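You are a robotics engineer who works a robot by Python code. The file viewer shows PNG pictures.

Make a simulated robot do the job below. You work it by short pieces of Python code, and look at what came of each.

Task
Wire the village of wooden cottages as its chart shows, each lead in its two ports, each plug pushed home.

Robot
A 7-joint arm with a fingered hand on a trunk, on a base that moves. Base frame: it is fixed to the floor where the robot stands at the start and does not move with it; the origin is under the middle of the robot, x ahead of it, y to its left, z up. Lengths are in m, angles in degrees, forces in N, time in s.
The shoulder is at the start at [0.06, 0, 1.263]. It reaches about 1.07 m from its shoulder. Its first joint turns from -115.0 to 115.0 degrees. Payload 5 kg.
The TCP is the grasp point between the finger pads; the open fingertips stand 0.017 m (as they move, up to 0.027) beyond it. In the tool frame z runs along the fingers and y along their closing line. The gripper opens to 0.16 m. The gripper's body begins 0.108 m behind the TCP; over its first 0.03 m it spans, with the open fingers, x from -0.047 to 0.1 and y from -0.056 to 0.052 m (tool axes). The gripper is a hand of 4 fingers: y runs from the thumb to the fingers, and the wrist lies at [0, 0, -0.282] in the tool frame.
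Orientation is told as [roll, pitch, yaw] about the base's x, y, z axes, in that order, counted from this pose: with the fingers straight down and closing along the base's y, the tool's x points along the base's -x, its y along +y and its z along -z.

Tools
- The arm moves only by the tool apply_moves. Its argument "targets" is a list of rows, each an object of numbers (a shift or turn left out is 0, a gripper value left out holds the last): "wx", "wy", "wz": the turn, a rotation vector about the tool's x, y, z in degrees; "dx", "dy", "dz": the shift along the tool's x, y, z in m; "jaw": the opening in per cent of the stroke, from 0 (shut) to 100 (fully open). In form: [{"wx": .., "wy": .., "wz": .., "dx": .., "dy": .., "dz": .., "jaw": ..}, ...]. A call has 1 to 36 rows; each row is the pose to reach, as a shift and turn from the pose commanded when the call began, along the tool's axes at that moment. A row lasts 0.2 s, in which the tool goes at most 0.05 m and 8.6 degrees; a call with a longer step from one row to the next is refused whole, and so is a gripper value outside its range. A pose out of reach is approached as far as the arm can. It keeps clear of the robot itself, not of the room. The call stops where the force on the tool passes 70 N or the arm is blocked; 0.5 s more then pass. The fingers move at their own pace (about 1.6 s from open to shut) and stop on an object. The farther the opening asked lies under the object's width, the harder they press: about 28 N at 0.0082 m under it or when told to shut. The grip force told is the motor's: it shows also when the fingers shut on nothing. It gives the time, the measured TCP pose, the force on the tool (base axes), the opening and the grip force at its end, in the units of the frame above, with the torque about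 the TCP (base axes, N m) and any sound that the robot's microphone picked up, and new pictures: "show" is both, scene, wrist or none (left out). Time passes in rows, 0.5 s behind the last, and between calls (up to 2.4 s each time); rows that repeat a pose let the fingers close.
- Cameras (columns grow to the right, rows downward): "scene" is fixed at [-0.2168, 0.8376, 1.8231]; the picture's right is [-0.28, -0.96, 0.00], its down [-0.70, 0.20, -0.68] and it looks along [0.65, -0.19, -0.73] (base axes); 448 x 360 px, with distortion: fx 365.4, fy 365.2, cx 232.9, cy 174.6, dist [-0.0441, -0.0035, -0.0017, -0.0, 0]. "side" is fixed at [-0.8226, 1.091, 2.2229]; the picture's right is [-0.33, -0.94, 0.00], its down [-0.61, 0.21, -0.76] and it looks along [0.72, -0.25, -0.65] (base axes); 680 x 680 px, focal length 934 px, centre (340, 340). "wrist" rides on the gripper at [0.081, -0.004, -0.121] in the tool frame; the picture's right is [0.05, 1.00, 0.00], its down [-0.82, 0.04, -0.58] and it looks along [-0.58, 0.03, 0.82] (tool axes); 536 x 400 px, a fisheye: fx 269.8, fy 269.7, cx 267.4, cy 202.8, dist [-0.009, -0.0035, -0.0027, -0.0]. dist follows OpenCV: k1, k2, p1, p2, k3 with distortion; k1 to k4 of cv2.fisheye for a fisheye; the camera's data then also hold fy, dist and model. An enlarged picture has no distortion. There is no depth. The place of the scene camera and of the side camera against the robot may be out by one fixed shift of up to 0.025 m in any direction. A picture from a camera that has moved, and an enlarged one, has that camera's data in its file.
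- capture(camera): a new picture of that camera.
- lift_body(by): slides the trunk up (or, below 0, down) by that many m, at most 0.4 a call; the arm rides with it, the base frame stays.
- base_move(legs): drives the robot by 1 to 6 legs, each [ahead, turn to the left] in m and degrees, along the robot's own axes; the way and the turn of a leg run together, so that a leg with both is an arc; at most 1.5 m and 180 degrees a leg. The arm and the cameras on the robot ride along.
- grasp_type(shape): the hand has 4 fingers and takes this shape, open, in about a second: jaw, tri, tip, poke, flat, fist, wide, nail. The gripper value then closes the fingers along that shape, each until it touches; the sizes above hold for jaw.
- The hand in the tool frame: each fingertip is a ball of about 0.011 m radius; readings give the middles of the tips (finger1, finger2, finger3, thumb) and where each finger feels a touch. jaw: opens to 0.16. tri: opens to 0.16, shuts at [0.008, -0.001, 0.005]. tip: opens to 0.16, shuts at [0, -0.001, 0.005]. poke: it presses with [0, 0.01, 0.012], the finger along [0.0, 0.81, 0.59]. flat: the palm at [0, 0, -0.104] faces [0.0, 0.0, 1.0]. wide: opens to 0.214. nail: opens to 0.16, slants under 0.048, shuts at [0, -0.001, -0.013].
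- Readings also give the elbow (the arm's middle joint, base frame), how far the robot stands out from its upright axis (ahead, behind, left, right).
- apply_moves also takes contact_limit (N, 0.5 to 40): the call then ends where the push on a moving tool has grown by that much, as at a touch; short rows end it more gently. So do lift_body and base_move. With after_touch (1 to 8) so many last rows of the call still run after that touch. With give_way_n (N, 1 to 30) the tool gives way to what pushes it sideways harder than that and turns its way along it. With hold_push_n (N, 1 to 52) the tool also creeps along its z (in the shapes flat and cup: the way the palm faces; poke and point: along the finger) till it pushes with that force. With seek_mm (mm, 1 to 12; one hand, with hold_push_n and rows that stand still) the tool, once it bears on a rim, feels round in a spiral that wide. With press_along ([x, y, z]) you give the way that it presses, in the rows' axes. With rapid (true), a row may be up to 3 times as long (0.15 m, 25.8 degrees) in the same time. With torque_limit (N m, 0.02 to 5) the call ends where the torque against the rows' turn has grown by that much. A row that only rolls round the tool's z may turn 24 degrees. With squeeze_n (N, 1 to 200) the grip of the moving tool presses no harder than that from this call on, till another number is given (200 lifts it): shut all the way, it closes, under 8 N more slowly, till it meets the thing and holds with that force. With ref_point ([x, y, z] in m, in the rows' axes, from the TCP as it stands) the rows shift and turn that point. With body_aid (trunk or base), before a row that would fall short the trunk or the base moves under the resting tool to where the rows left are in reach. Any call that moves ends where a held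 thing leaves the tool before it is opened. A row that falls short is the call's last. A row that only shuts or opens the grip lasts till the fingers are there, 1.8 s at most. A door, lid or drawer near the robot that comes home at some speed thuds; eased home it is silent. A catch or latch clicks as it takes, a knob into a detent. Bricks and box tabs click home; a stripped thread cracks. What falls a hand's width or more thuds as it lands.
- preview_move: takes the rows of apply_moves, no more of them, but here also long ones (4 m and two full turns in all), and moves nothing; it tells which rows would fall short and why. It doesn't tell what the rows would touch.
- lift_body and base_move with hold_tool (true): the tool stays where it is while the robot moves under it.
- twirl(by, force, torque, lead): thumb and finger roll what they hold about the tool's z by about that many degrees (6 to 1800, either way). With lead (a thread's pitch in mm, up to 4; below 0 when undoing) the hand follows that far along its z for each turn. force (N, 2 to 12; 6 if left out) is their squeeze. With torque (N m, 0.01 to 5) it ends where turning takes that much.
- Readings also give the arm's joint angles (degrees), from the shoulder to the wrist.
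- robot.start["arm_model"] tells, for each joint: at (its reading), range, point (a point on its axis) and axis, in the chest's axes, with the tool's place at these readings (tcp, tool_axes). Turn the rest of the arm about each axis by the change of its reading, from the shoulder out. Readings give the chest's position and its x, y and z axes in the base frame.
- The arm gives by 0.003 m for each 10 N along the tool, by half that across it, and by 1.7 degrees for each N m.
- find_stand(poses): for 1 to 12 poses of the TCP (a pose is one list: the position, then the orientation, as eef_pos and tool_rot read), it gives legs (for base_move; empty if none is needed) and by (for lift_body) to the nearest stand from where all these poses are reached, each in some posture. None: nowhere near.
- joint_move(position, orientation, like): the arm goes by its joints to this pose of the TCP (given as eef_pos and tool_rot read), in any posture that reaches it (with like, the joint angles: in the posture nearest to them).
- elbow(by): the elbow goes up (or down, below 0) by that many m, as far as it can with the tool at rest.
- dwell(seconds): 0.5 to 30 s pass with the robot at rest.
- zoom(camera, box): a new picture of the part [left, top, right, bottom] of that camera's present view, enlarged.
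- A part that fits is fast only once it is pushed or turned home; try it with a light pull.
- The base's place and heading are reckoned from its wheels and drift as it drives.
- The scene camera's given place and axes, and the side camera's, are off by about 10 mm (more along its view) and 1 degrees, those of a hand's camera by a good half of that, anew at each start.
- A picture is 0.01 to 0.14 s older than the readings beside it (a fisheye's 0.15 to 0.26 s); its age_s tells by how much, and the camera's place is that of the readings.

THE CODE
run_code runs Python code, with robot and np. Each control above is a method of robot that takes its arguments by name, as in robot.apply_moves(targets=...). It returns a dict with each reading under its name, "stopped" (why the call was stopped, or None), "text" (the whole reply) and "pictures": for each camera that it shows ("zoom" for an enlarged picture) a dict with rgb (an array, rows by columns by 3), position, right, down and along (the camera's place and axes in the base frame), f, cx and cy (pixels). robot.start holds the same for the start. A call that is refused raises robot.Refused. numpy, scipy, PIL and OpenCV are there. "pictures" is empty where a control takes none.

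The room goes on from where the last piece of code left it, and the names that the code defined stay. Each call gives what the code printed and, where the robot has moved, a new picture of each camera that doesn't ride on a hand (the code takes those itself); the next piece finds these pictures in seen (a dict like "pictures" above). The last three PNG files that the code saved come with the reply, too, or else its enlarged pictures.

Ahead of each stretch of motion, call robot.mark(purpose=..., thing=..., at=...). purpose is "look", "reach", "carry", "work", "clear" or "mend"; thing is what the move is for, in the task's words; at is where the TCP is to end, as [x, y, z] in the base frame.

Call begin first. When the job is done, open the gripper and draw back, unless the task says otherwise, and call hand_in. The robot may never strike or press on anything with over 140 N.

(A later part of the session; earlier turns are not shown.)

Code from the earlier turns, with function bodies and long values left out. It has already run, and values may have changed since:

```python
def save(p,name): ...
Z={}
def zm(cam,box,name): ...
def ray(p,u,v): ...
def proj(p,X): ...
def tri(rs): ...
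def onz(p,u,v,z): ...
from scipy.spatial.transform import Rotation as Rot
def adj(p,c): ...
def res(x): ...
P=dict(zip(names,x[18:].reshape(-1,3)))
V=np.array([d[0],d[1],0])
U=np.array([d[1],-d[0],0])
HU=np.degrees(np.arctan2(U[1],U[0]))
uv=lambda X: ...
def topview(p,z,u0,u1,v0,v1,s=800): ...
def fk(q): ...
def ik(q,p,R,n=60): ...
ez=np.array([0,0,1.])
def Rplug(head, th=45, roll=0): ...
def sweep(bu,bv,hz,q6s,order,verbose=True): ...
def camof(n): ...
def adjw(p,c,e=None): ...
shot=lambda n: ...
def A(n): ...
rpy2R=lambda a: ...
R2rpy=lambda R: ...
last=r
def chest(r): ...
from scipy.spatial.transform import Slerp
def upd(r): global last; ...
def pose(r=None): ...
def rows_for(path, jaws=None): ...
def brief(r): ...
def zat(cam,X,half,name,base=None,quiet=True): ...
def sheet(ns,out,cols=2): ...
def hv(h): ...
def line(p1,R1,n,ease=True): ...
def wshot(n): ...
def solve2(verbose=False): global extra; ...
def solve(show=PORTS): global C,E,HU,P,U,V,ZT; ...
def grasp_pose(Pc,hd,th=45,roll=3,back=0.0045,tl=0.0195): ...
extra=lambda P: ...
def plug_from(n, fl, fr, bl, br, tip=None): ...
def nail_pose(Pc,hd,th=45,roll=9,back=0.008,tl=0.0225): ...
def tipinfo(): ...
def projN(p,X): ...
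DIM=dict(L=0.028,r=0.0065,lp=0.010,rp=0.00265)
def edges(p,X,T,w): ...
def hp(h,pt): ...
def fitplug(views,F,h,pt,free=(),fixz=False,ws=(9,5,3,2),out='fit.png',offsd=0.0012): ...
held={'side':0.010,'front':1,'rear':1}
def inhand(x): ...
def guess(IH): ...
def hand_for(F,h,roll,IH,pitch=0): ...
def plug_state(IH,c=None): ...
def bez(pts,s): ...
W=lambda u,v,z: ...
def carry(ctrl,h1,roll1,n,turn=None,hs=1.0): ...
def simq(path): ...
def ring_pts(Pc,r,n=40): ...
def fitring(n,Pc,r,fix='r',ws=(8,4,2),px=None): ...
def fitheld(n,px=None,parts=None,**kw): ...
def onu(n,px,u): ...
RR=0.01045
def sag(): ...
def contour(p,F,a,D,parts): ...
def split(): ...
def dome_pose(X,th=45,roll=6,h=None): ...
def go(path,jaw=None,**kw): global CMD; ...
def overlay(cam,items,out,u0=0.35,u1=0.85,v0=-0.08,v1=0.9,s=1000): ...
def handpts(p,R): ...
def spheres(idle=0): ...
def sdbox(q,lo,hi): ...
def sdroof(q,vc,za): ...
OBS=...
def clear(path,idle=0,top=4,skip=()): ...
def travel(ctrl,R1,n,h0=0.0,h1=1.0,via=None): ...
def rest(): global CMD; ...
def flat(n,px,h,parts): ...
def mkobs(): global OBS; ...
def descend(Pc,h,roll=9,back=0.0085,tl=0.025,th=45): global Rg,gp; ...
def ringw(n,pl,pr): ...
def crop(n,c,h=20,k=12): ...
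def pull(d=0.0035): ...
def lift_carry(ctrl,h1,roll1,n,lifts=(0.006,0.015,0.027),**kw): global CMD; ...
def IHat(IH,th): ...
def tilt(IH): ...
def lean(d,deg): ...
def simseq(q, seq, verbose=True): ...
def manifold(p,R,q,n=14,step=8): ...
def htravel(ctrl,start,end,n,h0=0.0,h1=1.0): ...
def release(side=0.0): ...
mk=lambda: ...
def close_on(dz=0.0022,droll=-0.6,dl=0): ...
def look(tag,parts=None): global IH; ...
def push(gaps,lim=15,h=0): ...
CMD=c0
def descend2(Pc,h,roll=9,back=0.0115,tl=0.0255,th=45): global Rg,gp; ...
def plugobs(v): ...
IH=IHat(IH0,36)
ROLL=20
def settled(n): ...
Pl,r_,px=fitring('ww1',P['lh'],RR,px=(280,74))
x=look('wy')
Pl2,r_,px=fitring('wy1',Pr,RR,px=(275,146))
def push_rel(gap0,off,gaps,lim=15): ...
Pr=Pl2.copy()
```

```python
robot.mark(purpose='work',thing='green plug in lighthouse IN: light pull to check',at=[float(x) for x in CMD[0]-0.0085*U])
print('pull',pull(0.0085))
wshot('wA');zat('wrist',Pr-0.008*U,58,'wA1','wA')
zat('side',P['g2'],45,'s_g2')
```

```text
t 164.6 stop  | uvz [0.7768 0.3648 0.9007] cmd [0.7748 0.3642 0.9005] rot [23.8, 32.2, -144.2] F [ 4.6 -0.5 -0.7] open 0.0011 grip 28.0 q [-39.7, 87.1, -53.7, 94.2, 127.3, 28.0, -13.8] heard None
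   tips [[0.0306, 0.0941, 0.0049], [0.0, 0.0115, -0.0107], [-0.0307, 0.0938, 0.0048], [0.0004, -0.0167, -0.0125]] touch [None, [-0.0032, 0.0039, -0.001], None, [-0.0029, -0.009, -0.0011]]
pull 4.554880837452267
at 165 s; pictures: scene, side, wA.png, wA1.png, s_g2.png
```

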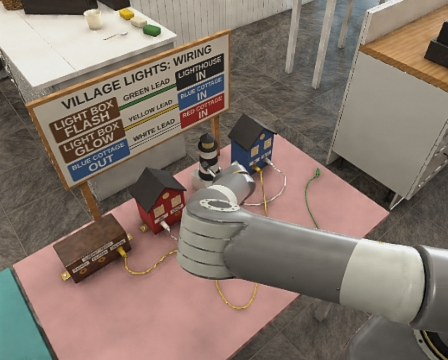

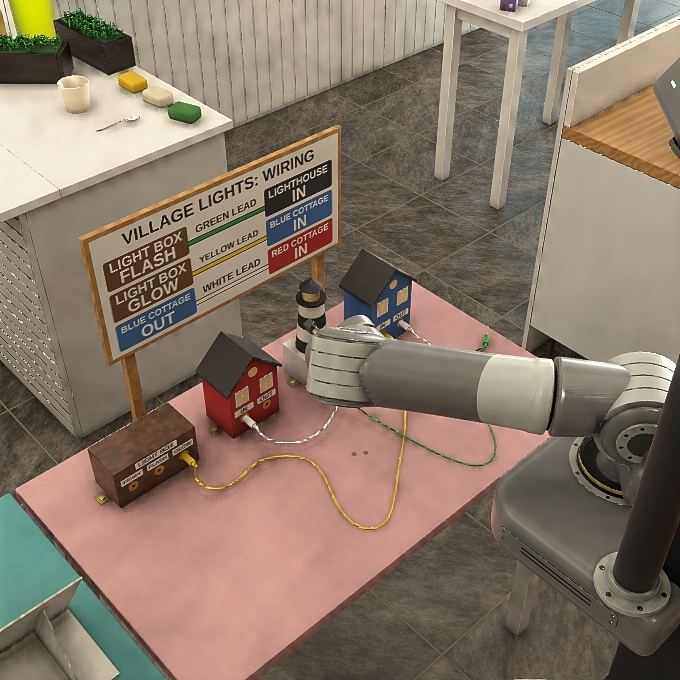

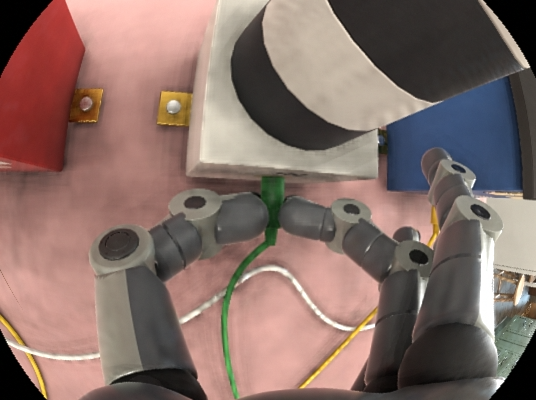

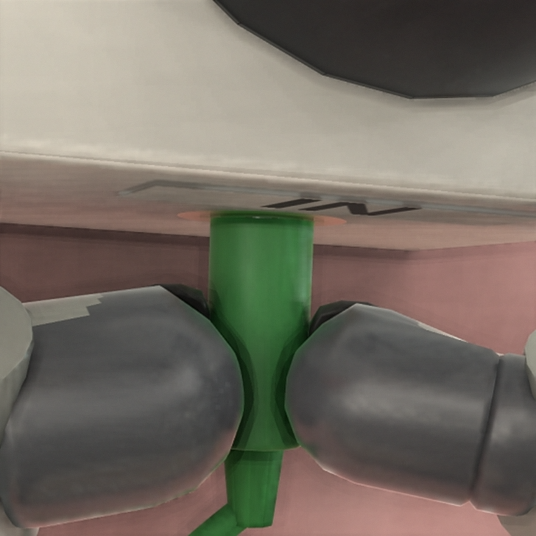

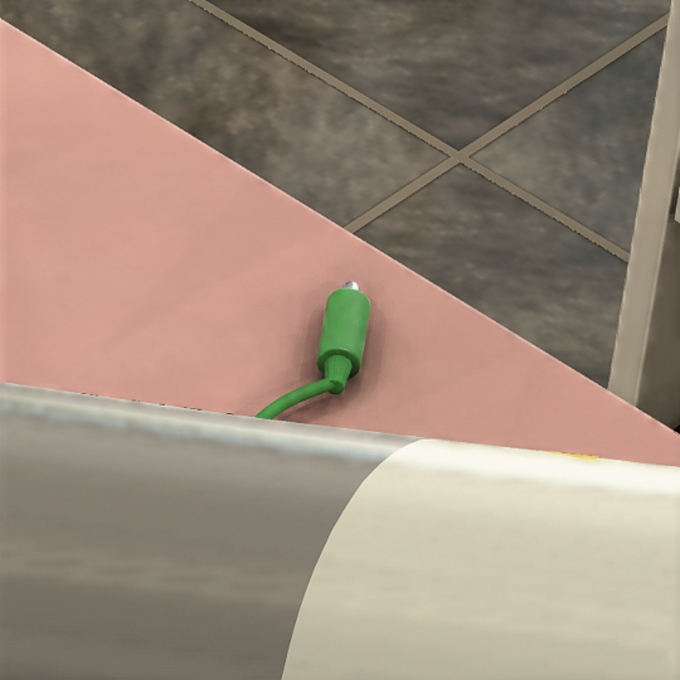

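```python
OBS['p_lh']=plugobs(0.3662)
c0=CMD;rel=release(0.0);CMD=rel[-1]
Pg2=W(0.6559,0.0106,0.8658)-0.0142*hv(-26);print(uv(Pg2),uv(P['g2']))
gp2,Rg2=nail_pose(Pg2,-26,back=0.0115,tl=0.0255)
hov=gp2+0.03*ez
F0,h0,r0,p0=plug_state(IH);print(h0,r0,p0)
tr=travel([W(0.68,0.34,0.96),W(0.64,0.06,0.96),hov],Rg2,15,0.05,0.95)
CMD=c0
path=rel+tr
clear(path,0,6,skip=('p_lh',));clear(tr,0,6);simq(path)
print(robot.preview_move(targets=rows_for(path))['text'])
Pf=P['flash'].copy();print(uv(Pf))
IHg=IHat((np.array([0.0134,-0.002,0.0116]),np.array([0.8203,0.0036,0.5719])),35)
for ro in (20,25,30,35,40,45):
    for th in (28,35,48):
        ih=IHat(IHg,th)
        print(ro,th)
        for idle in (0,1):
            clear([hand_for(Pf-g*U,HU,ro,ih) for g in (0.02,0.01,0.0,-0.004)],idle,3)
```

```text
[0.6465 0.0212 0.8658] [0.644  0.0252 0.8653]
22.988463912202366 19.999253526190447 1.2075025898091984
  clear: [(('idleU', 'blueroof'), np.float64(7.0), 3), (('th', 'lh'), np.float64(9.8), 0), (('f2', 'lh'), np.float64(10.2), 0), (('idleU', 'blue'), np.float64(11.2), 0), (('f2', 'tower'), np.float64(18.7), 0), (('th', 'tower'), np.float64(20.0), 0)]
  clear: [(('idleU', 'blueroof'), np.float64(20.7), 0), (('th', 'p_lh'), np.float64(21.3), 0), (('idleU', 'blue'), np.float64(30.7), 0), (('th', 'table'), np.float64(33.1), 14), (('f2', 'p_lh'), np.float64(35.6), 0), (('idleL', 'table'), np.float64(36.5), 14)]
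end q [-13.  92. -56.  94. 144.  26.  -1.] min [-45.  86. -59.  94. 128.  26. -20.] max [-13.  92. -54. 112. 144.  38.  -1.] maxstep [4. 1. 1. 4. 2. 3. 3.]
every row is in reach
fingertips at the last pose, as now bent (base frame): [[0.568, 0.177, 0.933], [0.574, 0.264, 0.909], [0.526, 0.19, 0.891], [0.585, 0.289, 0.906]]
[0.7912 0.7868 0.8986]
20 28
  clear: [(('th', 'box'), np.float64(7.4), 3), (('f2', 'box'), np.float64(8.0), 3), (('idleU', 'box'), np.float64(11.8), 3)]
  clear: [(('idleU', 'box'), np.float64(-12.7), 1), (('th', 'box'), np.float64(7.3), 3), (('f2', 'box'), np.float64(8.0), 3)]
20 35
  clear: [(('th', 'box'), np.float64(9.0), 3), (('f2', 'box'), np.float64(9.4), 3), (('idleU', 'box'), np.float64(13.0), 3)]
  clear: [(('idleU', 'box'), np.float64(-13.8), 2), (('th', 'box'), np.float64(9.0), 3), (('f2', 'box'), np.float64(9.5), 3)]
20 48
  clear: [(('th', 'box'), np.float64(11.7), 3), (('f2', 'box'), np.float64(11.8), 3), (('f2', 'p_glow'), np.float64(13.9), 2)]
  clear: [(('idleU', 'box'), np.float64(-14.0), 2), (('th', 'box'), np.float64(11.7), 3), (('f2', 'box'), np.float64(11.9), 3)]
25 28
  clear: [(('th', 'box'), np.float64(7.4), 3), (('f2', 'box'), np.float64(8.0), 3), (('idleU', 'box'), np.float64(16.0), 2)]
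  clear: [(('idleU', 'box'), np.float64(-14.6), 2), (('th', 'box'), np.float64(7.3), 3), (('f2', 'box'), np.float64(8.0), 3)]
25 35
  clear: [(('th', 'box'), np.float64(9.0), 3), (('f2', 'box'), np.float64(9.4), 3), (('idleU', 'box'), np.float64(17.2), 3)]
  clear: [(('idleU', 'box'), np.float64(-11.7), 2), (('th', 'box'), np.float64(9.0), 3), (('f2', 'box'), np.float64(9.5), 3)]
25 48
  clear: [(('th', 'box'), np.float64(11.7), 3), (('f2', 'box'), np.float64(11.8), 3), (('f2', 'p_glow'), np.float64(18.2), 2)]
  clear: [(('idleU', 'box'), np.float64(-6.9), 2), (('th', 'box'), np.float64(11.7), 3), (('f2', 'box'), np.float64(11.9), 3)]
30 28
  clear: [(('th', 'box'), np.float64(7.4), 3), (('f2', 'box'), np.float64(8.0), 3), (('th', 'table'), np.float64(19.5), 0)]
  clear: [(('idleU', 'box'), np.float64(-7.6), 1), (('th', 'box'), np.float64(7.3), 3), (('f2', 'box'), np.float64(8.0), 3)]
30 35
  clear: [(('th', 'box'), np.float64(9.0), 3), (('f2', 'box'), np.float64(9.4), 3), (('th', 'table'), np.float64(18.2), 0)]
  clear: [(('idleU', 'box'), np.float64(-4.8), 2), (('th', 'box'), np.float64(9.0), 3), (('f2', 'box'), np.float64(9.5), 3)]
30 48
  clear: [(('th', 'box'), np.float64(11.7), 3), (('f2', 'box'), np.float64(11.8), 3), (('th', 'table'), np.float64(15.1), 0)]
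  clear: [(('idleU', 'box'), np.float64(-0.2), 2), (('th', 'box'), np.float64(11.7), 3), (('f2', 'box'), np.float64(11.9), 3)]
35 28
  clear: [(('th', 'box'), np.float64(7.4), 3), (('f2', 'box'), np.float64(8.0), 3), (('th', 'table'), np.float64(15.0), 0)]
  clear: [(('idleU', 'box'), np.float64(-1.0), 1), (('th', 'box'), np.float64(7.3), 3), (('f2', 'box'), np.float64(8.0), 3)]
35 35
  clear: [(('th', 'box'), np.float64(9.0), 3), (('f2', 'box'), np.float64(9.4), 3), (('th', 'table'), np.float64(13.8), 0)]
  clear: [(('idleU', 'box'), np.float64(1.6), 2), (('th', 'box'), np.float64(9.0), 3), (('f2', 'box'), np.float64(9.5), 3)]
35 48
  clear: [(('th', 'table'), np.float64(10.9), 0), (('th', 'box'), np.float64(11.7), 3), (('f2', 'box'), np.float64(11.8), 3)]
  clear: [(('idleU', 'box'), np.float64(5.9), 2), (('th', 'box'), np.float64(11.7), 3), (('f2', 'box'), np.float64(11.9), 3)]
40 28
  clear: [(('th', 'box'), np.float64(7.4), 3), (('f2', 'box'), np.float64(8.0), 3), (('th', 'table'), np.float64(10.6), 0)]
  clear: [(('idleU', 'box'), np.float64(5.0), 1), (('th', 'box'), np.float64(7.3), 3), (('f2', 'box'), np.float64(8.0), 3)]
40 35
  clear: [(('th', 'box'), np.float64(9.0), 3), (('f2', 'box'), np.float64(9.4), 3), (('th', 'table'), np.float64(9.4), 0)]
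  clear: [(('idleU', 'box'), np.float64(7.5), 2), (('th', 'box'), np.float64(9.0), 3), (('f2', 'box'), np.float64(9.5), 3)]
40 48
  clear: [(('th', 'table'), np.float64(5.8), 0), (('th', 'box'), np.float64(11.7), 3), (('f2', 'box'), np.float64(11.8), 3)]
  clear: [(('th', 'table'), np.float64(9.0), 0), (('idleU', 'box'), np.float64(11.5), 2), (('th', 'box'), np.float64(11.7), 3)]
45 28
  clear: [(('th', 'table'), np.float64(6.3), 0), (('th', 'box'), np.float64(7.4), 3), (('f2', 'box'), np.float64(8.0), 3)]
  clear: [(('th', 'box'), np.float64(7.3), 3), (('f2', 'box'), np.float64(8.0), 3), (('idleU', 'box'), np.float64(10.5), 1)]
45 35
  clear: [(('th', 'table'), np.float64(5.2), 0), (('th', 'box'), np.float64(9.0), 3), (('f2', 'box'), np.float64(9.4), 3)]
  clear: [(('th', 'table'), np.float64(8.8), 0), (('th', 'box'), np.float64(9.0), 3), (('f2', 'box'), np.float64(9.5), 3)]
45 48
  clear: [(('th', 'table'), np.float64(-1.2), 0), (('th', 'box'), np.float64(11.7), 3), (('f2', 'box'), np.float64(11.8), 3)]
  clear: [(('th', 'table'), np.float64(2.4), 0), (('th', 'box'), np.float64(11.7), 3), (('f2', 'box'), np.float64(11.9), 3)]
at 165 s; pictures: scene, side
```

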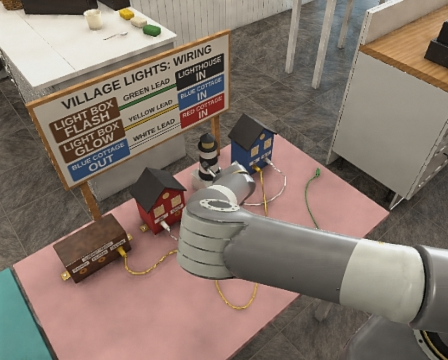

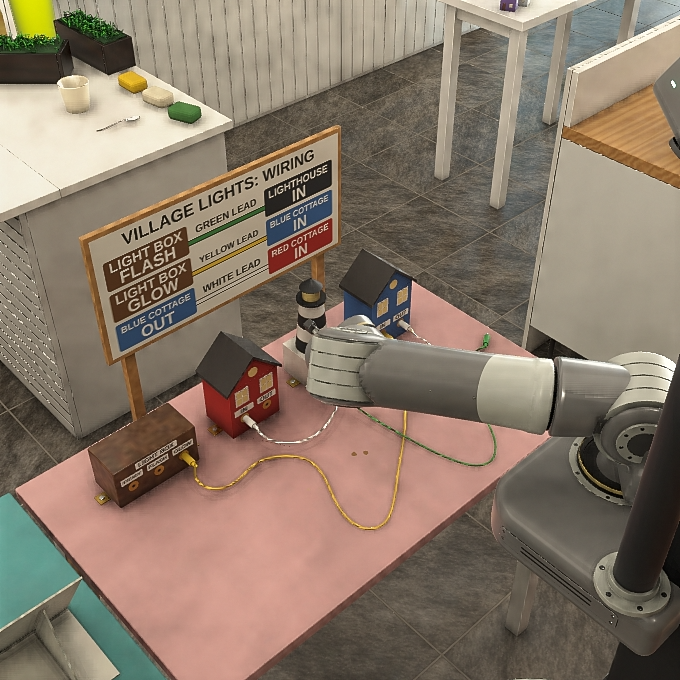

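```python
print([j['range'] for j in robot.start['arm_model']['joints']] if isinstance(robot.start['arm_model'],dict) and 'joints' in robot.start['arm_model'] else robot.start['arm_model'])
c0=CMD;rel=release(0.004);CMD=rel[-1]
tr=travel([W(0.68,0.35,0.96),W(0.64,0.06,0.96),hov],Rg2,15,0.05,0.95)
CMD=(gp2,Rg2);IHs=IH;IH=IHg
car=lift_carry([W(0.64,0.12,0.95),W(0.60,0.62,0.96),W(0.68,0.787,0.92),Pf-0.022*U+0.001*ez],HU,39,27,hs=0.92)
ins=[hand_for(Pf-g*U,HU,39,IH) for g in (0.015,0.005,-0.004)]
CMD=c0;IH=IHs
full=rel+tr+[(gp2+0.015*ez,Rg2),(gp2,Rg2)]+car+ins
cp,cR=chest(last);q=np.array(last['joint angles'])
for i,(p,R) in enumerate(full):
    q,e=ik(q,cR.T@(p-cp),cR.T@R)
    if i>=20:print(i,uv(p),q.round(),np.round(e,4))
clear(car[3:],0.5,6)
```

```text
{'at': [-15.5, 14.66, -11.75, 112.79, -13.0, 61.93, -104.82], 'range': [[-112.0, 112.0], [-18.0, 155.0], [-147.0, 147.0], [2.0, 147.0], [-164.0, 164.0], [-164.0, 164.0], [-172.0, 172.0]], 'point': [[0.0599, -0.0001, -0.0999], [0.0599, -0.0001, 0.0001], [0.0882, 0.0077, 0.1124], [0.1925, 0.0283, 0.3646], [0.3165, 0.0349, 0.3202], [0.5296, 0.0419, 0.159], [0.5296, 0.0419, 0.089]], 'axis': [[0.0, 0.0001, -1.0], [-0.2672, 0.9636, 0.0001], [0.2438, 0.0675, 0.9675], [-0.0717, 0.9961, -0.0515], [0.7973, 0.0262, -0.6031], [0.2215, 0.8371, -0.5001], [-0.0001, 0.0001, -1.0]], 'slides': [False, False, False, False, False, False, False], 'tcp': [0.5296, 0.0419, -0.1228], 'tool_axes': [[-1.0, 0.0, 0.0001], [0.0, 1.0, 0.0001], [-0.0001, 0.0001, -1.0]]}
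20 [0.6453 0.0227 0.8842] [-13.  94. -56.  93. 145.  26.  -0.] 0.0
21 [0.6453 0.0227 0.8692] [-13.  96. -56.  91. 147.  25.  -0.] 0.0
22 [0.6453 0.0227 0.8752] [-13.  96. -56.  92. 146.  26.  -0.] 0.0001
23 [0.6453 0.0227 0.8842] [-13.  94. -56.  93. 145.  26.  -0.] 0.0
24 [0.6453 0.0227 0.8962] [-13.  93. -56.  94. 144.  26.  -1.] 0.0
25 [0.6435 0.0324 0.9005] [-15.  92. -56.  96. 144.  27.  -1.] 0.0
26 [0.6413 0.0463 0.9054] [-17.  92. -56.  98. 144.  27.  -2.] 0.0
27 [0.6387 0.0649 0.9105] [-20.  91. -56. 100. 144.  28.  -3.] 0.0
28 [0.6358 0.0889 0.9158] [-23.  91. -56. 103. 144.  28.  -4.] 0.0
29 [0.6327 0.1185 0.921 ] [-28.  90. -56. 107. 145.  28.  -4.] 0.0
30 [0.6296 0.1534 0.9259] [-33.  89. -56. 110. 145.  27.  -4.] 0.0
31 [0.6267 0.1935 0.9304] [-38.  87. -55. 113. 146.  25.  -4.] 0.0
32 [0.6242 0.2379 0.9342] [-43.  86. -54. 115. 147.  21.  -3.] 0.0
33 [0.6223 0.2859 0.9374] [-49.  84. -52. 116. 148.  17.  -1.] 0.0
34 [0.6212 0.3363 0.9397] [-54.  81. -51. 117. 149.  11.   0.] 0.0
35 [0.6213 0.388  0.9412] [-58.  79. -48. 116. 150.   4.   2.] 0.0
36 [0.6227 0.4397 0.9417] [-61.  76. -46. 114. 151.  -3.   4.] 0.0
37 [0.6254 0.4902 0.9414] [-63.  74. -43. 110. 152. -11.   5.] 0.0
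38 [0.6296 0.5384 0.9403] [-65.  73. -40. 106. 154. -18.   5.] 0.0
39 [0.6353 0.5832 0.9384] [-65.  72. -37. 101. 156. -25.   5.] 0.0
40 [0.6424 0.624  0.9358] [-65.  73. -35.  96. 157. -31.   4.] 0.0
41 [0.6509 0.6601 0.9328] [-64.  74. -32.  90. 159. -37.   3.] 0.0
42 [0.6604 0.6912 0.9294] [-63.  75. -31.  84. 160. -42.   2.] 0.0
43 [0.6708 0.7173 0.9257] [-62.  77. -29.  78. 161. -46.  -0.] 0.0
44 [0.6818 0.7383 0.922 ] [-61.  79. -28.  73. 161. -49.  -2.] 0.0
45 [0.6932 0.7547 0.9184] [-60.  81. -27.  68. 162. -52.  -4.] 0.0
46 [0.7046 0.7669 0.9149] [-59.  83. -26.  63. 162. -55.  -6.] 0.0
47 [0.7156 0.7753 0.9116] [-58.  85. -25.  59. 162. -56.  -8.] 0.0
48 [0.7261 0.7809 0.9087] [-57.  86. -25.  55. 162. -58.  -9.] 0.0
49 [0.7358 0.7843 0.9062] [-55.  88. -25.  51. 162. -60. -10.] 0.0
50 [0.7443 0.7859 0.904 ] [-54.  90. -24.  48. 163. -61. -11.] 0.0
51 [0.7516 0.7864 0.9023] [-53.  91. -24.  45. 163. -62. -11.] 0.0
52 [0.7586 0.7864 0.9013] [-52.  92. -24.  42. 164. -64. -12.] 0.0
53 [0.7686 0.7864 0.9013] [-50.  93. -23.  38. 164. -65. -13.] 0.0
54 [0.7776 0.7864 0.9013] [-49.  95. -23.  34. 165. -67. -14.] 0.0
  clear: [(('th', 'table'), np.float64(13.5), 26), (('idleU', 'box'), np.float64(26.5), 26), (('idleL', 'table'), np.float64(30.6), 0), (('f2', 'p_glow'), np.float64(34.4), 26), (('th', 'box'), np.float64(35.0), 26), (('f2', 'box'), np.float64(35.5), 26)]
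at 165 s; pictures: none, as the robot has not moved
```

```python
sub=[full[i] for i in [4,8,12,16,19,21,24]+list(range(27,52,1))+[52,54]]
print(len(sub));pv=robot.preview_move(targets=rows_for(sub));print({k:v for k,v in pv.items() if k!='pictures'})
# redundancy at the FLASH pose
p,R=full[-1];q0=q.copy()
for d in (-20,-10,0,10,20):
    qq=q0.copy()
    for it in range(30):
        J=fk(qq)[2];N=np.linalg.svd(J)[2][-1];N=N*np.sign(N[2])
        qq=qq+N/abs(N[2])*np.clip(q0[2]+d-qq[2],-1,1);qq,e=ik(qq,cR.T@(p-cp),cR.T@R)
    print(d,qq.round(),'elbow',uv(cp+cR@fk(qq)[3][3]),'wrist',uv(p+R@np.array([0,0,-.282])))
print(last['elbow'] if 'elbow' in last else last.keys(), uv(cp))
```

```text
34
{'stopped': None, 'text': 'every row is in reach\nfingertips at the last pose, as now bent (base frame): [[0.467, 0.976, 0.97], [0.412, 1.02, 0.915], [0.43, 0.937, 0.944], [0.402, 1.041, 0.898]]', 'every row is in reach': '', 'fingertips at the last pose, as now bent (base frame)': [[0.467, 0.976, 0.97], [0.412, 1.02, 0.915], [0.43, 0.937, 0.944], [0.402, 1.041, 0.898]]}
-20 [-54.  99. -43.  34. 189. -65. -22.] elbow [0.3229 0.7444 1.269 ] wrist [0.6159 0.9313 1.0812]
-10 [-52.  97. -33.  34. 177. -66. -18.] elbow [0.3326 0.7384 1.2777] wrist [0.6159 0.9313 1.0812]
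0 [-49.  95. -23.  34. 165. -67. -14.] elbow [0.3427 0.7309 1.2844] wrist [0.6159 0.9313 1.0812]
10 [-46.  94. -13.  34. 154. -70. -11.] elbow [0.3528 0.7219 1.2886] wrist [0.6159 0.9313 1.0812]
20 [-43.  94.  -3.  34. 144. -73.  -7.] elbow [0.3626 0.7119 1.2904] wrist [0.6159 0.9313 1.0812]
[0.1109, 0.7772, 1.3526] [0.0182 0.4554 1.3561]
at 165 s; pictures: scene, side
```

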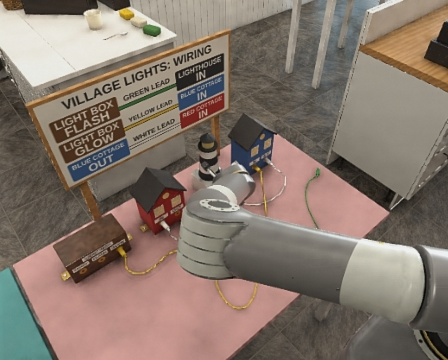

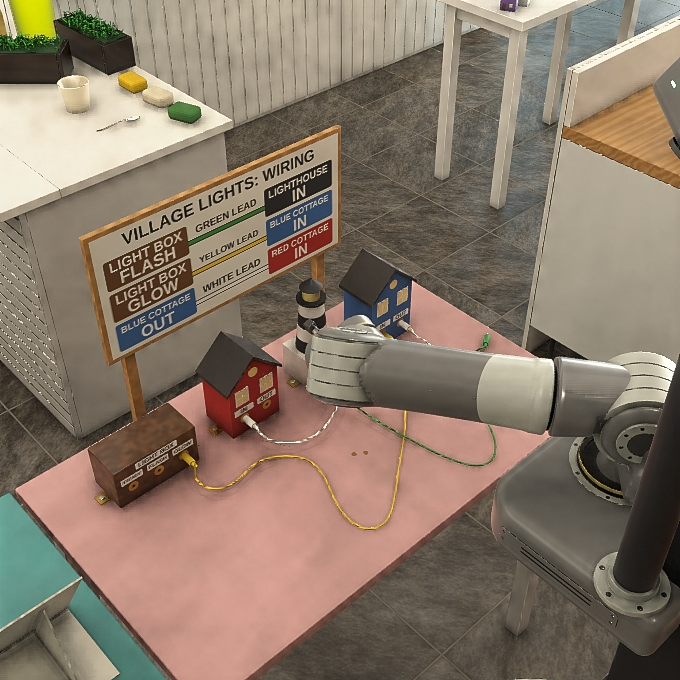

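```python
clear(rel,0,3,skip=('p_lh',));clear(tr,0,4)
robot.mark(purpose='clear',thing='green plug in lighthouse IN',at=[float(x) for x in rel[-1][0]])
r=go(rel,jaw=14,squeeze_n=5)
robot.mark(purpose='reach',thing='green lead, second plug',at=[float(x) for x in hov])
r=go(tr,jaw=14)
wshot('wB');zat('wrist',Pg2,75,'wB1','wB')
print(proj(A('wB1'),Pg2+0.0142*hv(-26)))
```

```text
clear: [(('th', 'lh'), np.float64(9.8), 0), (('idleU', 'blueroof'), np.float64(9.9), 3), (('f2', 'lh'), np.float64(10.2), 0)]
  clear: [(('idleU', 'blueroof'), np.float64(22.6), 0), (('th', 'p_lh'), np.float64(23.8), 0), (('idleU', 'blue'), np.float64(33.0), 0), (('th', 'table'), np.float64(33.1), 14)]
t 166.1 stop  | uvz [0.7428 0.3684 0.9198] cmd [0.7438 0.3682 0.9205] rot [23.9, 32.1, -144.3] F [ 0.2 -0.1  0.3] open 0.0224 grip 0.0 q [-44.5, 85.8, -55.8, 102.4, 129.5, 32.5, -17.3] heard None
   tips [[0.0296, 0.1232, -0.0124], [0.0, 0.0218, -0.0109], [-0.03, 0.1231, -0.0137], [-0.0003, -0.0257, -0.0139]] touch None
t 169.6 stop  | uvz [0.6443 0.0236 0.8999] cmd [0.6453 0.0227 0.8992] rot [13.3, 43.9, 163.5] F [0.  0.3 0.2] open 0.0224 grip 0.1 q [-13.5, 91.7, -55.8, 94.4, 142.3, 25.5, 0.2] heard None
   tips [[0.0296, 0.1232, -0.0124], [0.0, 0.0218, -0.0109], [-0.0303, 0.1243, -0.0158], [0.0006, -0.0239, -0.0137]] touch None
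[272.841  196.6614]
at 170 s; pictures: scene, side, wB.png, wB1.png
```

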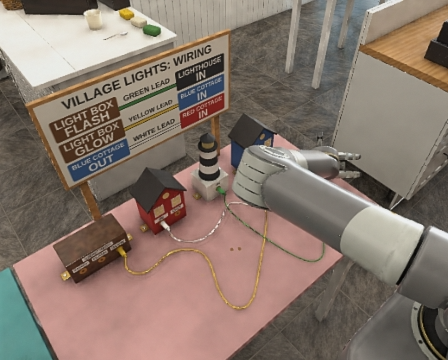

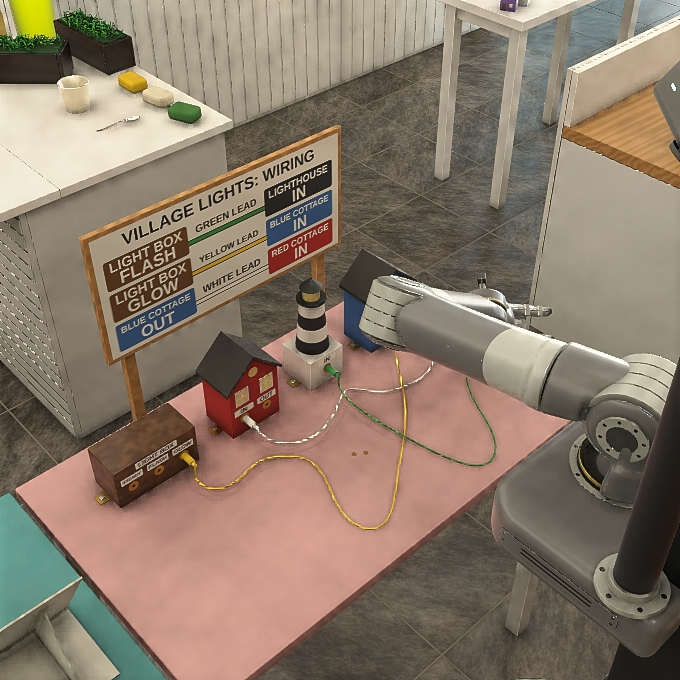

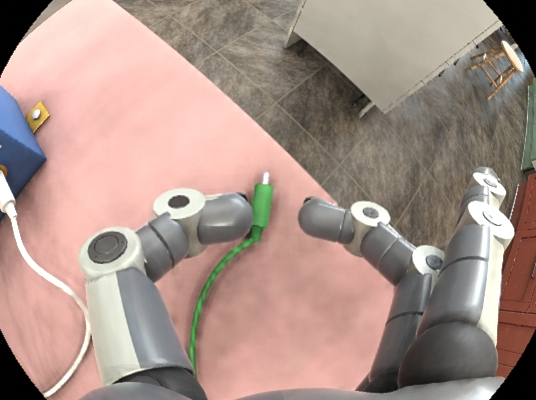

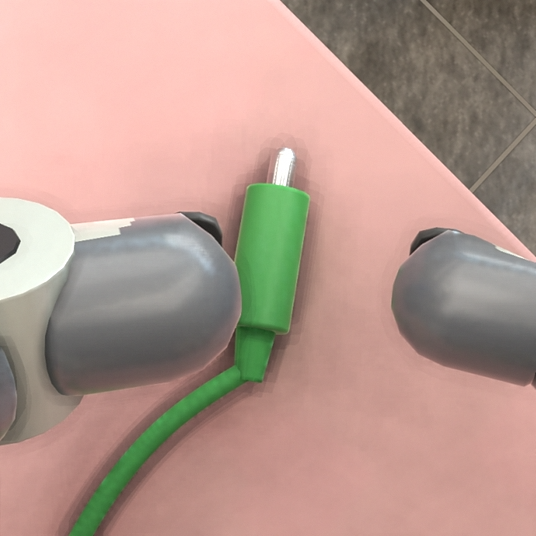

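```python
Pc,hd=flat('wB1',(279,190),-32,{'segs':[(0.001,0.008,(1,-1)),(0.009,0.027,(1,))],'front':1,'rear':1});print(uv(Pc),hd)
print(uv(settled('wB')),uv(pose()[0]),uv(CMD[0]))
g_,R_=nail_pose(Pc,hd,back=0.0115,tl=0.0255)
print([uv(g_+R_@np.array(t)) for t in last['fingertips']]);simq([(g_+0.02*ez,R_),(g_,R_)])
```

```text
fit [0.60192, 0.26029, 0.86587, -32.68862, -0.00028] sd [0.     0.     0.0001 0.1757 0.0994] cost 7.0 45
[0.6476 0.0208 0.8659] -32.688622465895584
[0.6444 0.0216 0.8992] [0.6443 0.0236 0.8999] [0.6453 0.0227 0.8992]
[array([ 0.5574, -0.0543,  0.9178]), array([0.6255, 0.0172, 0.8802]), array([ 0.5259, -0.0216,  0.8785]), array([0.6621, 0.0444, 0.8754])]
end q [-11.  93. -52.  88. 145.  15.   7.] min [-12.  90. -52.  88. 144.  15.   7.] max [-11.  93. -52.  91. 145.  15.   7.] maxstep [0. 3. 0. 2. 2. 0. 1.]
at 170 s; pictures: fit.png
```

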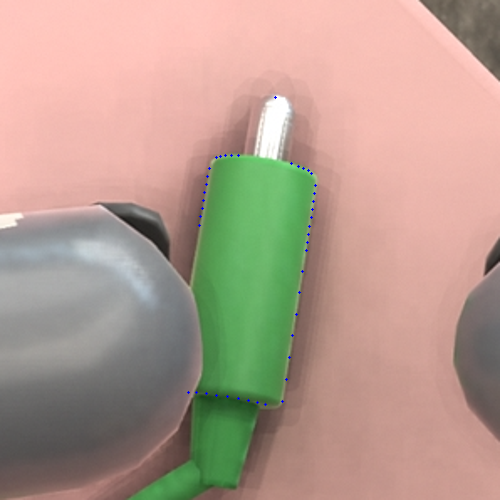

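```python
robot.mark(purpose='reach',thing='green lead, second plug',at=[float(x) for x in g_])
gp,Rg=g_,R_
Rm=Slerp([0,1],Rot.from_matrix(np.array([CMD[1],Rg])))(0.6).as_matrix()
r=go([(0.4*CMD[0]+0.6*(gp+0.018*ez),Rm)]+[(gp+x*ez,Rg) for x in [0.015,0.008,0.004,0.001,-0.002,-0.005,-0.008]],jaw=14,contact_limit=4);tipinfo()
wshot('wC');zat('wrist',Pc,75,'wC1','wC')
```

```text
t 172.0 stop stopped in row 8: the force on the tool changed by as much a | uvz [0.6456 0.0242 0.8672] cmd [0.6466 0.0224 0.8612] rot [12.8, 44.0, 156.3] F [-0.7  0.6  2. ] open 0.0218 grip 0.0 q [-11.8, 93.1, -52.3, 88.5, 142.5, 14.9, 10.2] heard None
   tips [[0.0296, 0.1232, -0.0124], [0.0, 0.0218, -0.0109], [-0.0303, 0.1243, -0.0158], [0.0006, -0.0239, -0.0137]] touch [None, None, None, [-0.0081, -0.0257, -0.002]]
 tips z-ZT [np.float64(0.0567), np.float64(0.0189), np.float64(0.0176), np.float64(0.014)]
 touch z-ZT [None, None, None, np.float64(-0.0005)]
at 172 s; pictures: scene, side, wC.png, wC1.png
```

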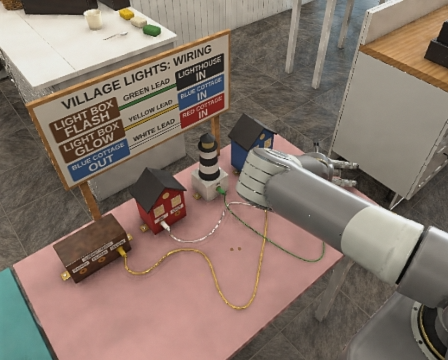

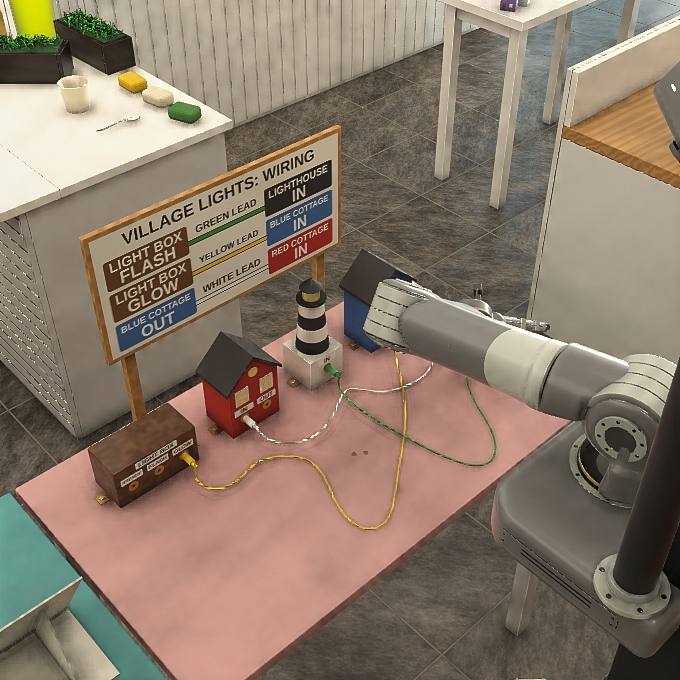

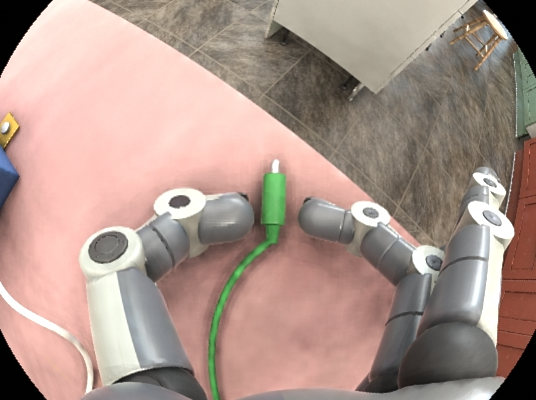

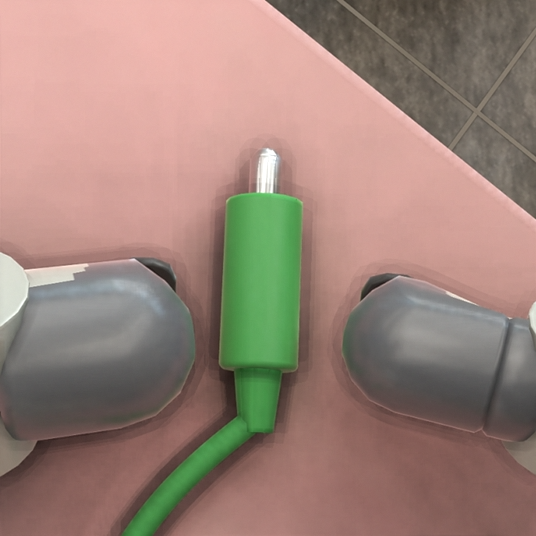

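```python
robot.mark(purpose='reach',thing='green lead, second plug: pinch',at=[float(x) for x in CMD[0]])
ok=close_on(dz=0.002);print(ok)
wshot('wD');zat('wrist',Pc,75,'wD1','wD')
x=fitplug([('wD1',held)],Pc+0.0142*hv(hd),hd,0,ws=(12,8,4,2));IH0=inhand(x)
```

```text
t 173.9 stop  | uvz [0.6428 0.0222 0.8666] cmd [0.6466 0.0224 0.8649] rot [12.7, 43.8, 156.2] F [0.3 0.2 2.9] open 0.0045 grip 5.2 q [-11.7, 93.2, -52.3, 88.7, 142.4, 15.2, 10.1] heard None
   tips [[0.0306, 0.1067, -0.0014], [-0.0002, 0.0103, -0.0121], [-0.0301, 0.1143, -0.008], [-0.0003, -0.018, -0.0145]] touch [None, [-0.0015, 0.004, -0.0036], [-0.0355, 0.1133, -0.0002], [-0.003, -0.0102, -0.0049]]
 tips z-ZT [np.float64(0.0463), np.float64(0.0172), np.float64(0.0101), np.float64(0.0143)]
 touch z-ZT [None, np.float64(0.0093), np.float64(0.0007), np.float64(0.0069)]
True
fit [0.59984, 0.25967, 0.86573, -32.56066, 3.76556] sd [0.0001 0.0001 0.0003 0.4916 1.3743] cost 6.3 39
in hand: front [ 0.0115 -0.0016  0.0121] axis [0.7573 0.0086 0.6531] tilt 40.8 yaw 0.5
at 174 s; pictures: scene, side, wD.png, wD1.png, fit.png
```

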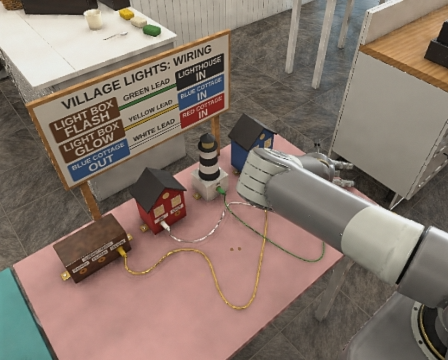

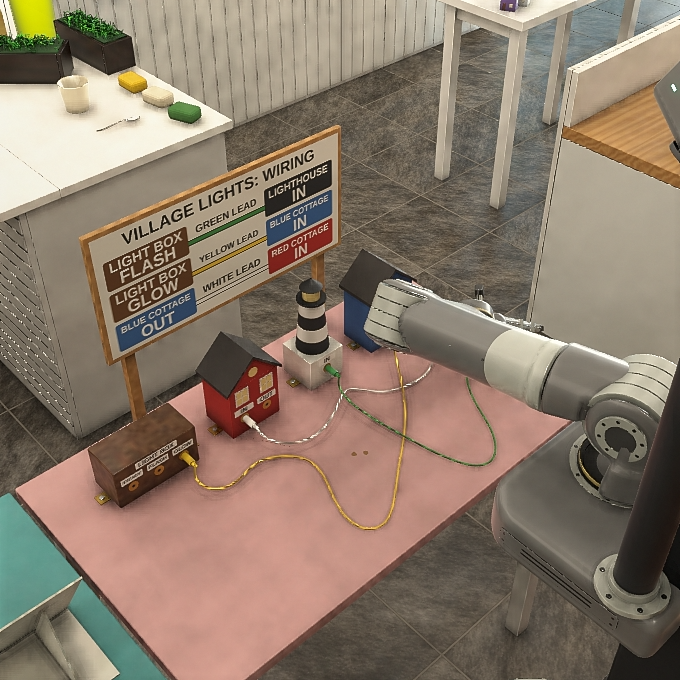

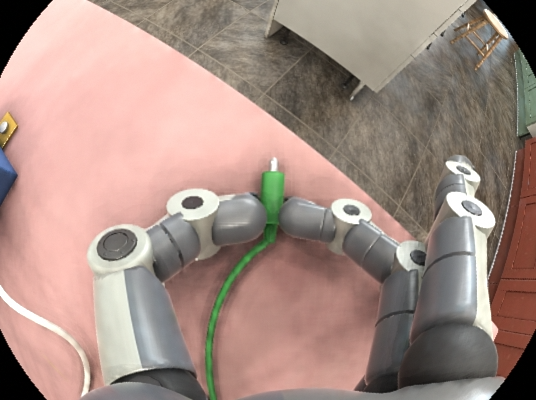

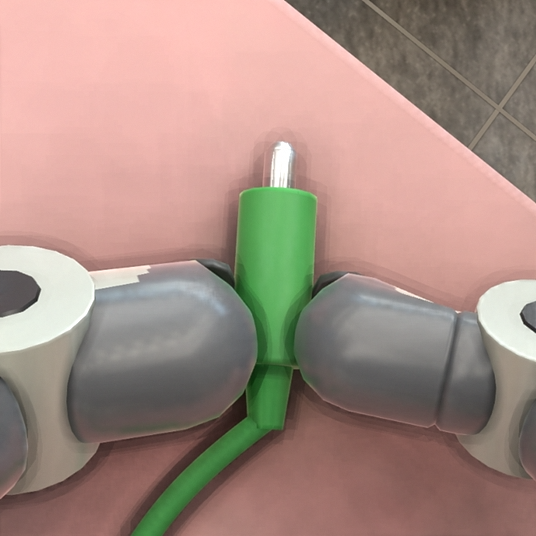

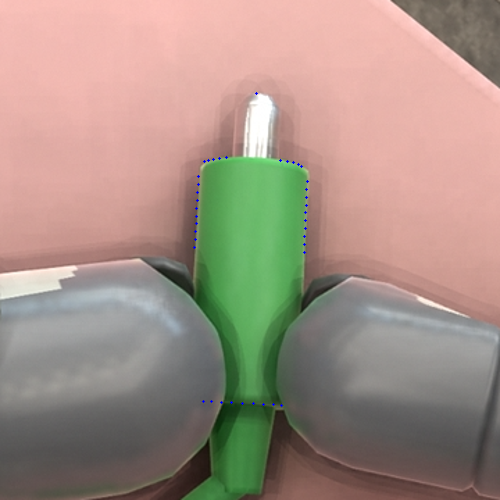

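```python
IH=IHat((IH0[0]+np.array([0.0008,0,0]),IH0[1]),35);ROLL=39;Pr=P['flash'].copy()
path=lift_carry([W(0.64,0.10,0.97),W(0.58,0.62,0.985),W(0.68,0.787,0.925),Pr-0.023*U+0.002*ez],HU,ROLL,28,hs=0.92)
clear(path[3:],0.5,6);simq(path)
d=np.array([np.linalg.norm(path[i+1][0]-path[i][0]) for i in range(len(path)-1)]);print(d.max())
print(robot.preview_move(targets=rows_for(path))['text'])
print([tuple(uv(p+R@IH[0]).round(3)) for p,R in path[::3]])
zat('side',P['flash'],45,'s_fl')
print(proj(A('s_fl'),P['flash']))
```

```text
clear: [(('th', 'table'), np.float64(13.9), 27), (('idleU', 'box'), np.float64(26.7), 27), (('idleL', 'table'), np.float64(26.9), 0), (('f2', 'p_glow'), np.float64(34.7), 27), (('th', 'box'), np.float64(35.5), 27), (('f2', 'box'), np.float64(35.8), 27)]
end q [-51.  90. -20.  45. 159. -63. -10.] min [-62.  68. -55.  45. 140. -63. -10.] max [-12.  93. -20. 117. 159.  20.  11.] maxstep [5. 3. 3. 6. 2. 7. 2.]
0.05072770197167792
every row is in reach
fingertips at the last pose, as now bent (base frame): [[0.443, 0.959, 0.983], [0.387, 1.01, 0.916], [0.403, 0.916, 0.965], [0.376, 1.031, 0.899]]
[(np.float64(0.658), np.float64(0.009), np.float64(0.872)), (np.float64(0.656), np.float64(0.018), np.float64(0.899)), (np.float64(0.649), np.float64(0.068), np.float64(0.92)), (np.float64(0.639), np.float64(0.165), np.float64(0.94)), (np.float64(0.632), np.float64(0.302), np.float64(0.953)), (np.float64(0.633), np.float64(0.455), np.float64(0.957)), (np.float64(0.648), np.float64(0.594), np.float64(0.95)), (np.float64(0.676), np.float64(0.696), np.float64(0.936)), (np.float64(0.711), np.float64(0.757), np.float64(0.921)), (np.float64(0.744), np.float64(0.782), np.float64(0.908)), (np.float64(0.768), np.float64(0.787), np.float64(0.901))]
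[168.5637 412.8515]
at 174 s; pictures: scene, side, s_fl.png
```

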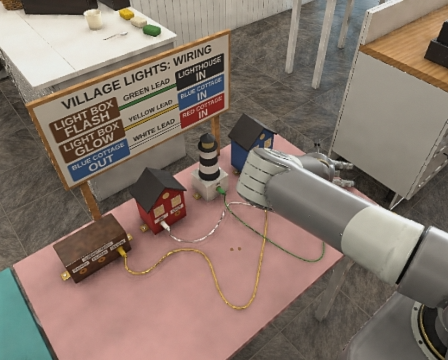

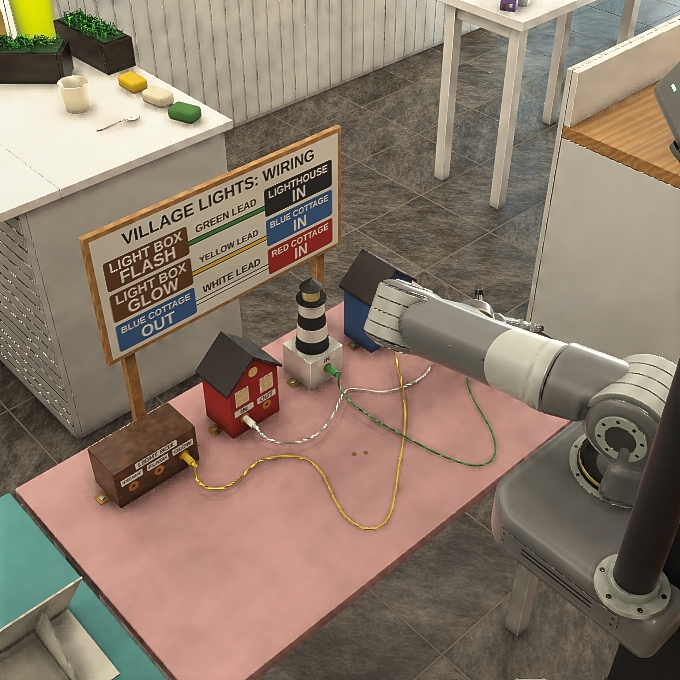

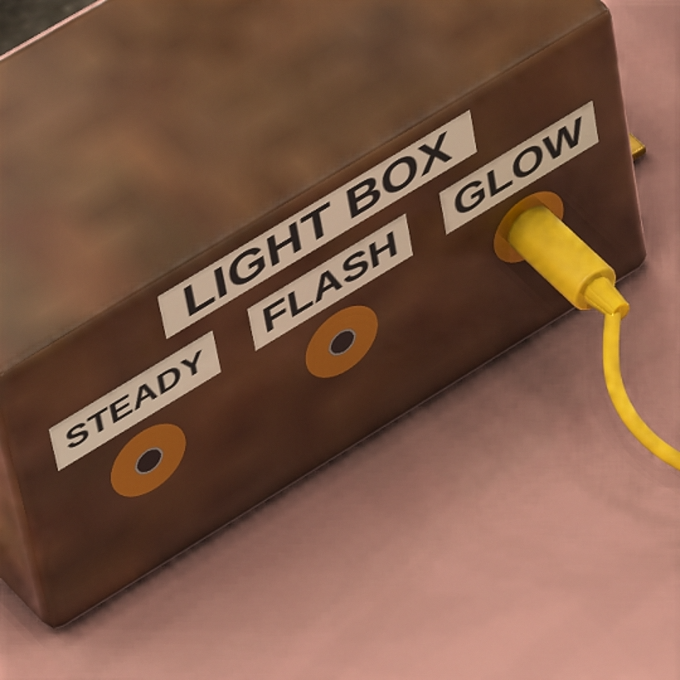

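```python
path=lift_carry([W(0.64,0.10,0.97),W(0.58,0.62,0.985),W(0.68,0.787,0.925),Pr-0.023*U+0.002*ez],HU,ROLL,31,hs=0.92)
robot.mark(purpose='carry',thing='green plug to light box FLASH',at=[float(x) for x in path[-1][0]])
r=go(path+[path[-1]],jaw=0,squeeze_n=7)
print(r['text'][:600] if r['stopped'] else '')
wshot('wE');zat('wrist',guess(IH)[0]-0.002*U,58,'wE1','wE')
```

```text
t 181.3 stop  | uvz [0.7527 0.7868 0.9009] cmd [0.7512 0.7862 0.9027] rot [44.1, 25.6, -133.5] F [-0.3  0.1  0. ] open 0.0032 grip 3.2 q [-44.9, 88.6, -4.5, 44.7, 143.3, -69.2, -4.1] heard None
   tips [[0.0306, 0.1079, -0.0038], [0.0001, 0.0109, -0.0112], [-0.0296, 0.1088, -0.0034], [0.0006, -0.0166, -0.0146]] touch [None, [-0.0057, 0.0035, -0.0021], None, [-0.0039, -0.0093, -0.0022]]
at 181 s; pictures: scene, side, wE.png, wE1.png
```

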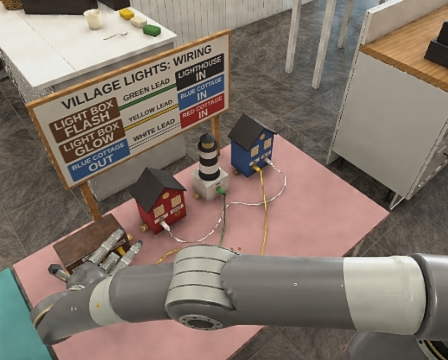

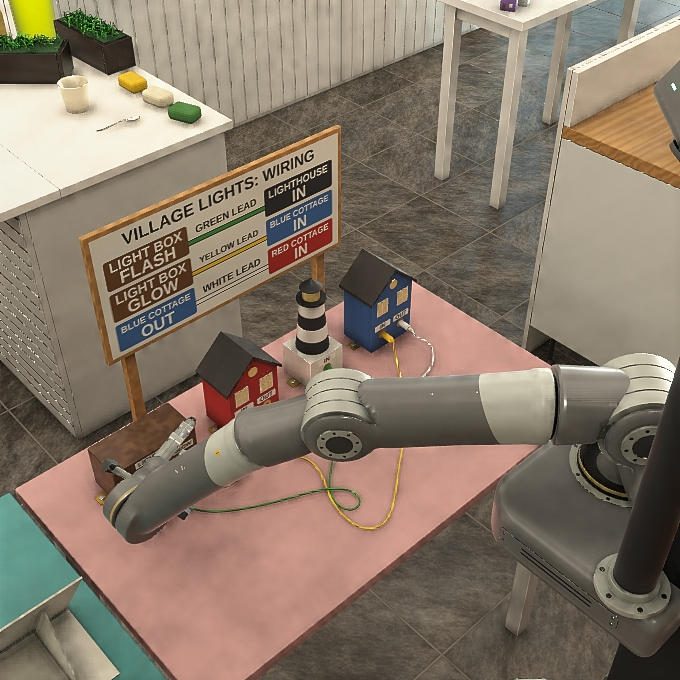

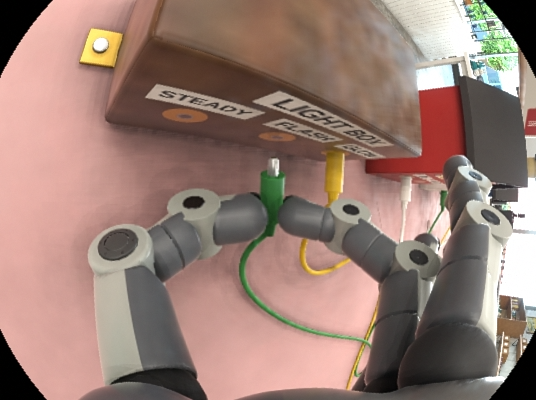

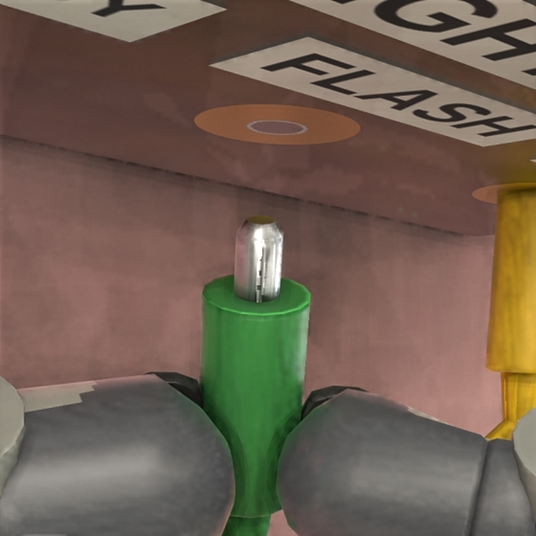

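```python
print(DIM)
IH_prev=IH;IH=IHat(IH,14)
x=fitheld('wE1',(256,297),parts={'side':0.013,'front':1,'rear':(-20,20)});IHn=inhand(x)
Pf,r_,px=fitring('wE1',P['flash'],RR,px=(277,124))
print('front-ring',uv(x[:3])-uv(Pf),x[3]-HU,x[4])
```

```text
{'L': 0.02835, 'r': 0.00645, 'lp': 0.009, 'rp': 0.00275}
fit [0.40239, 1.02457, 0.90193, 41.66581, 20.48967] sd [0.0001 0.0003 0.0003 0.2776 0.2604] cost 4.3 42
in hand: front [ 0.0123 -0.0027  0.0039] axis [ 0.993  -0.0043  0.1179] tilt 6.8 yaw -0.2
wE1 ring [0.7871 0.7858 0.8975] r 0.01045 px [277.12 125.8 ] cost 5.0
front-ring [-0.0221  0.0056  0.0044] 19.079327067349322 20.489673101962847
at 181 s; pictures: fit.png
```

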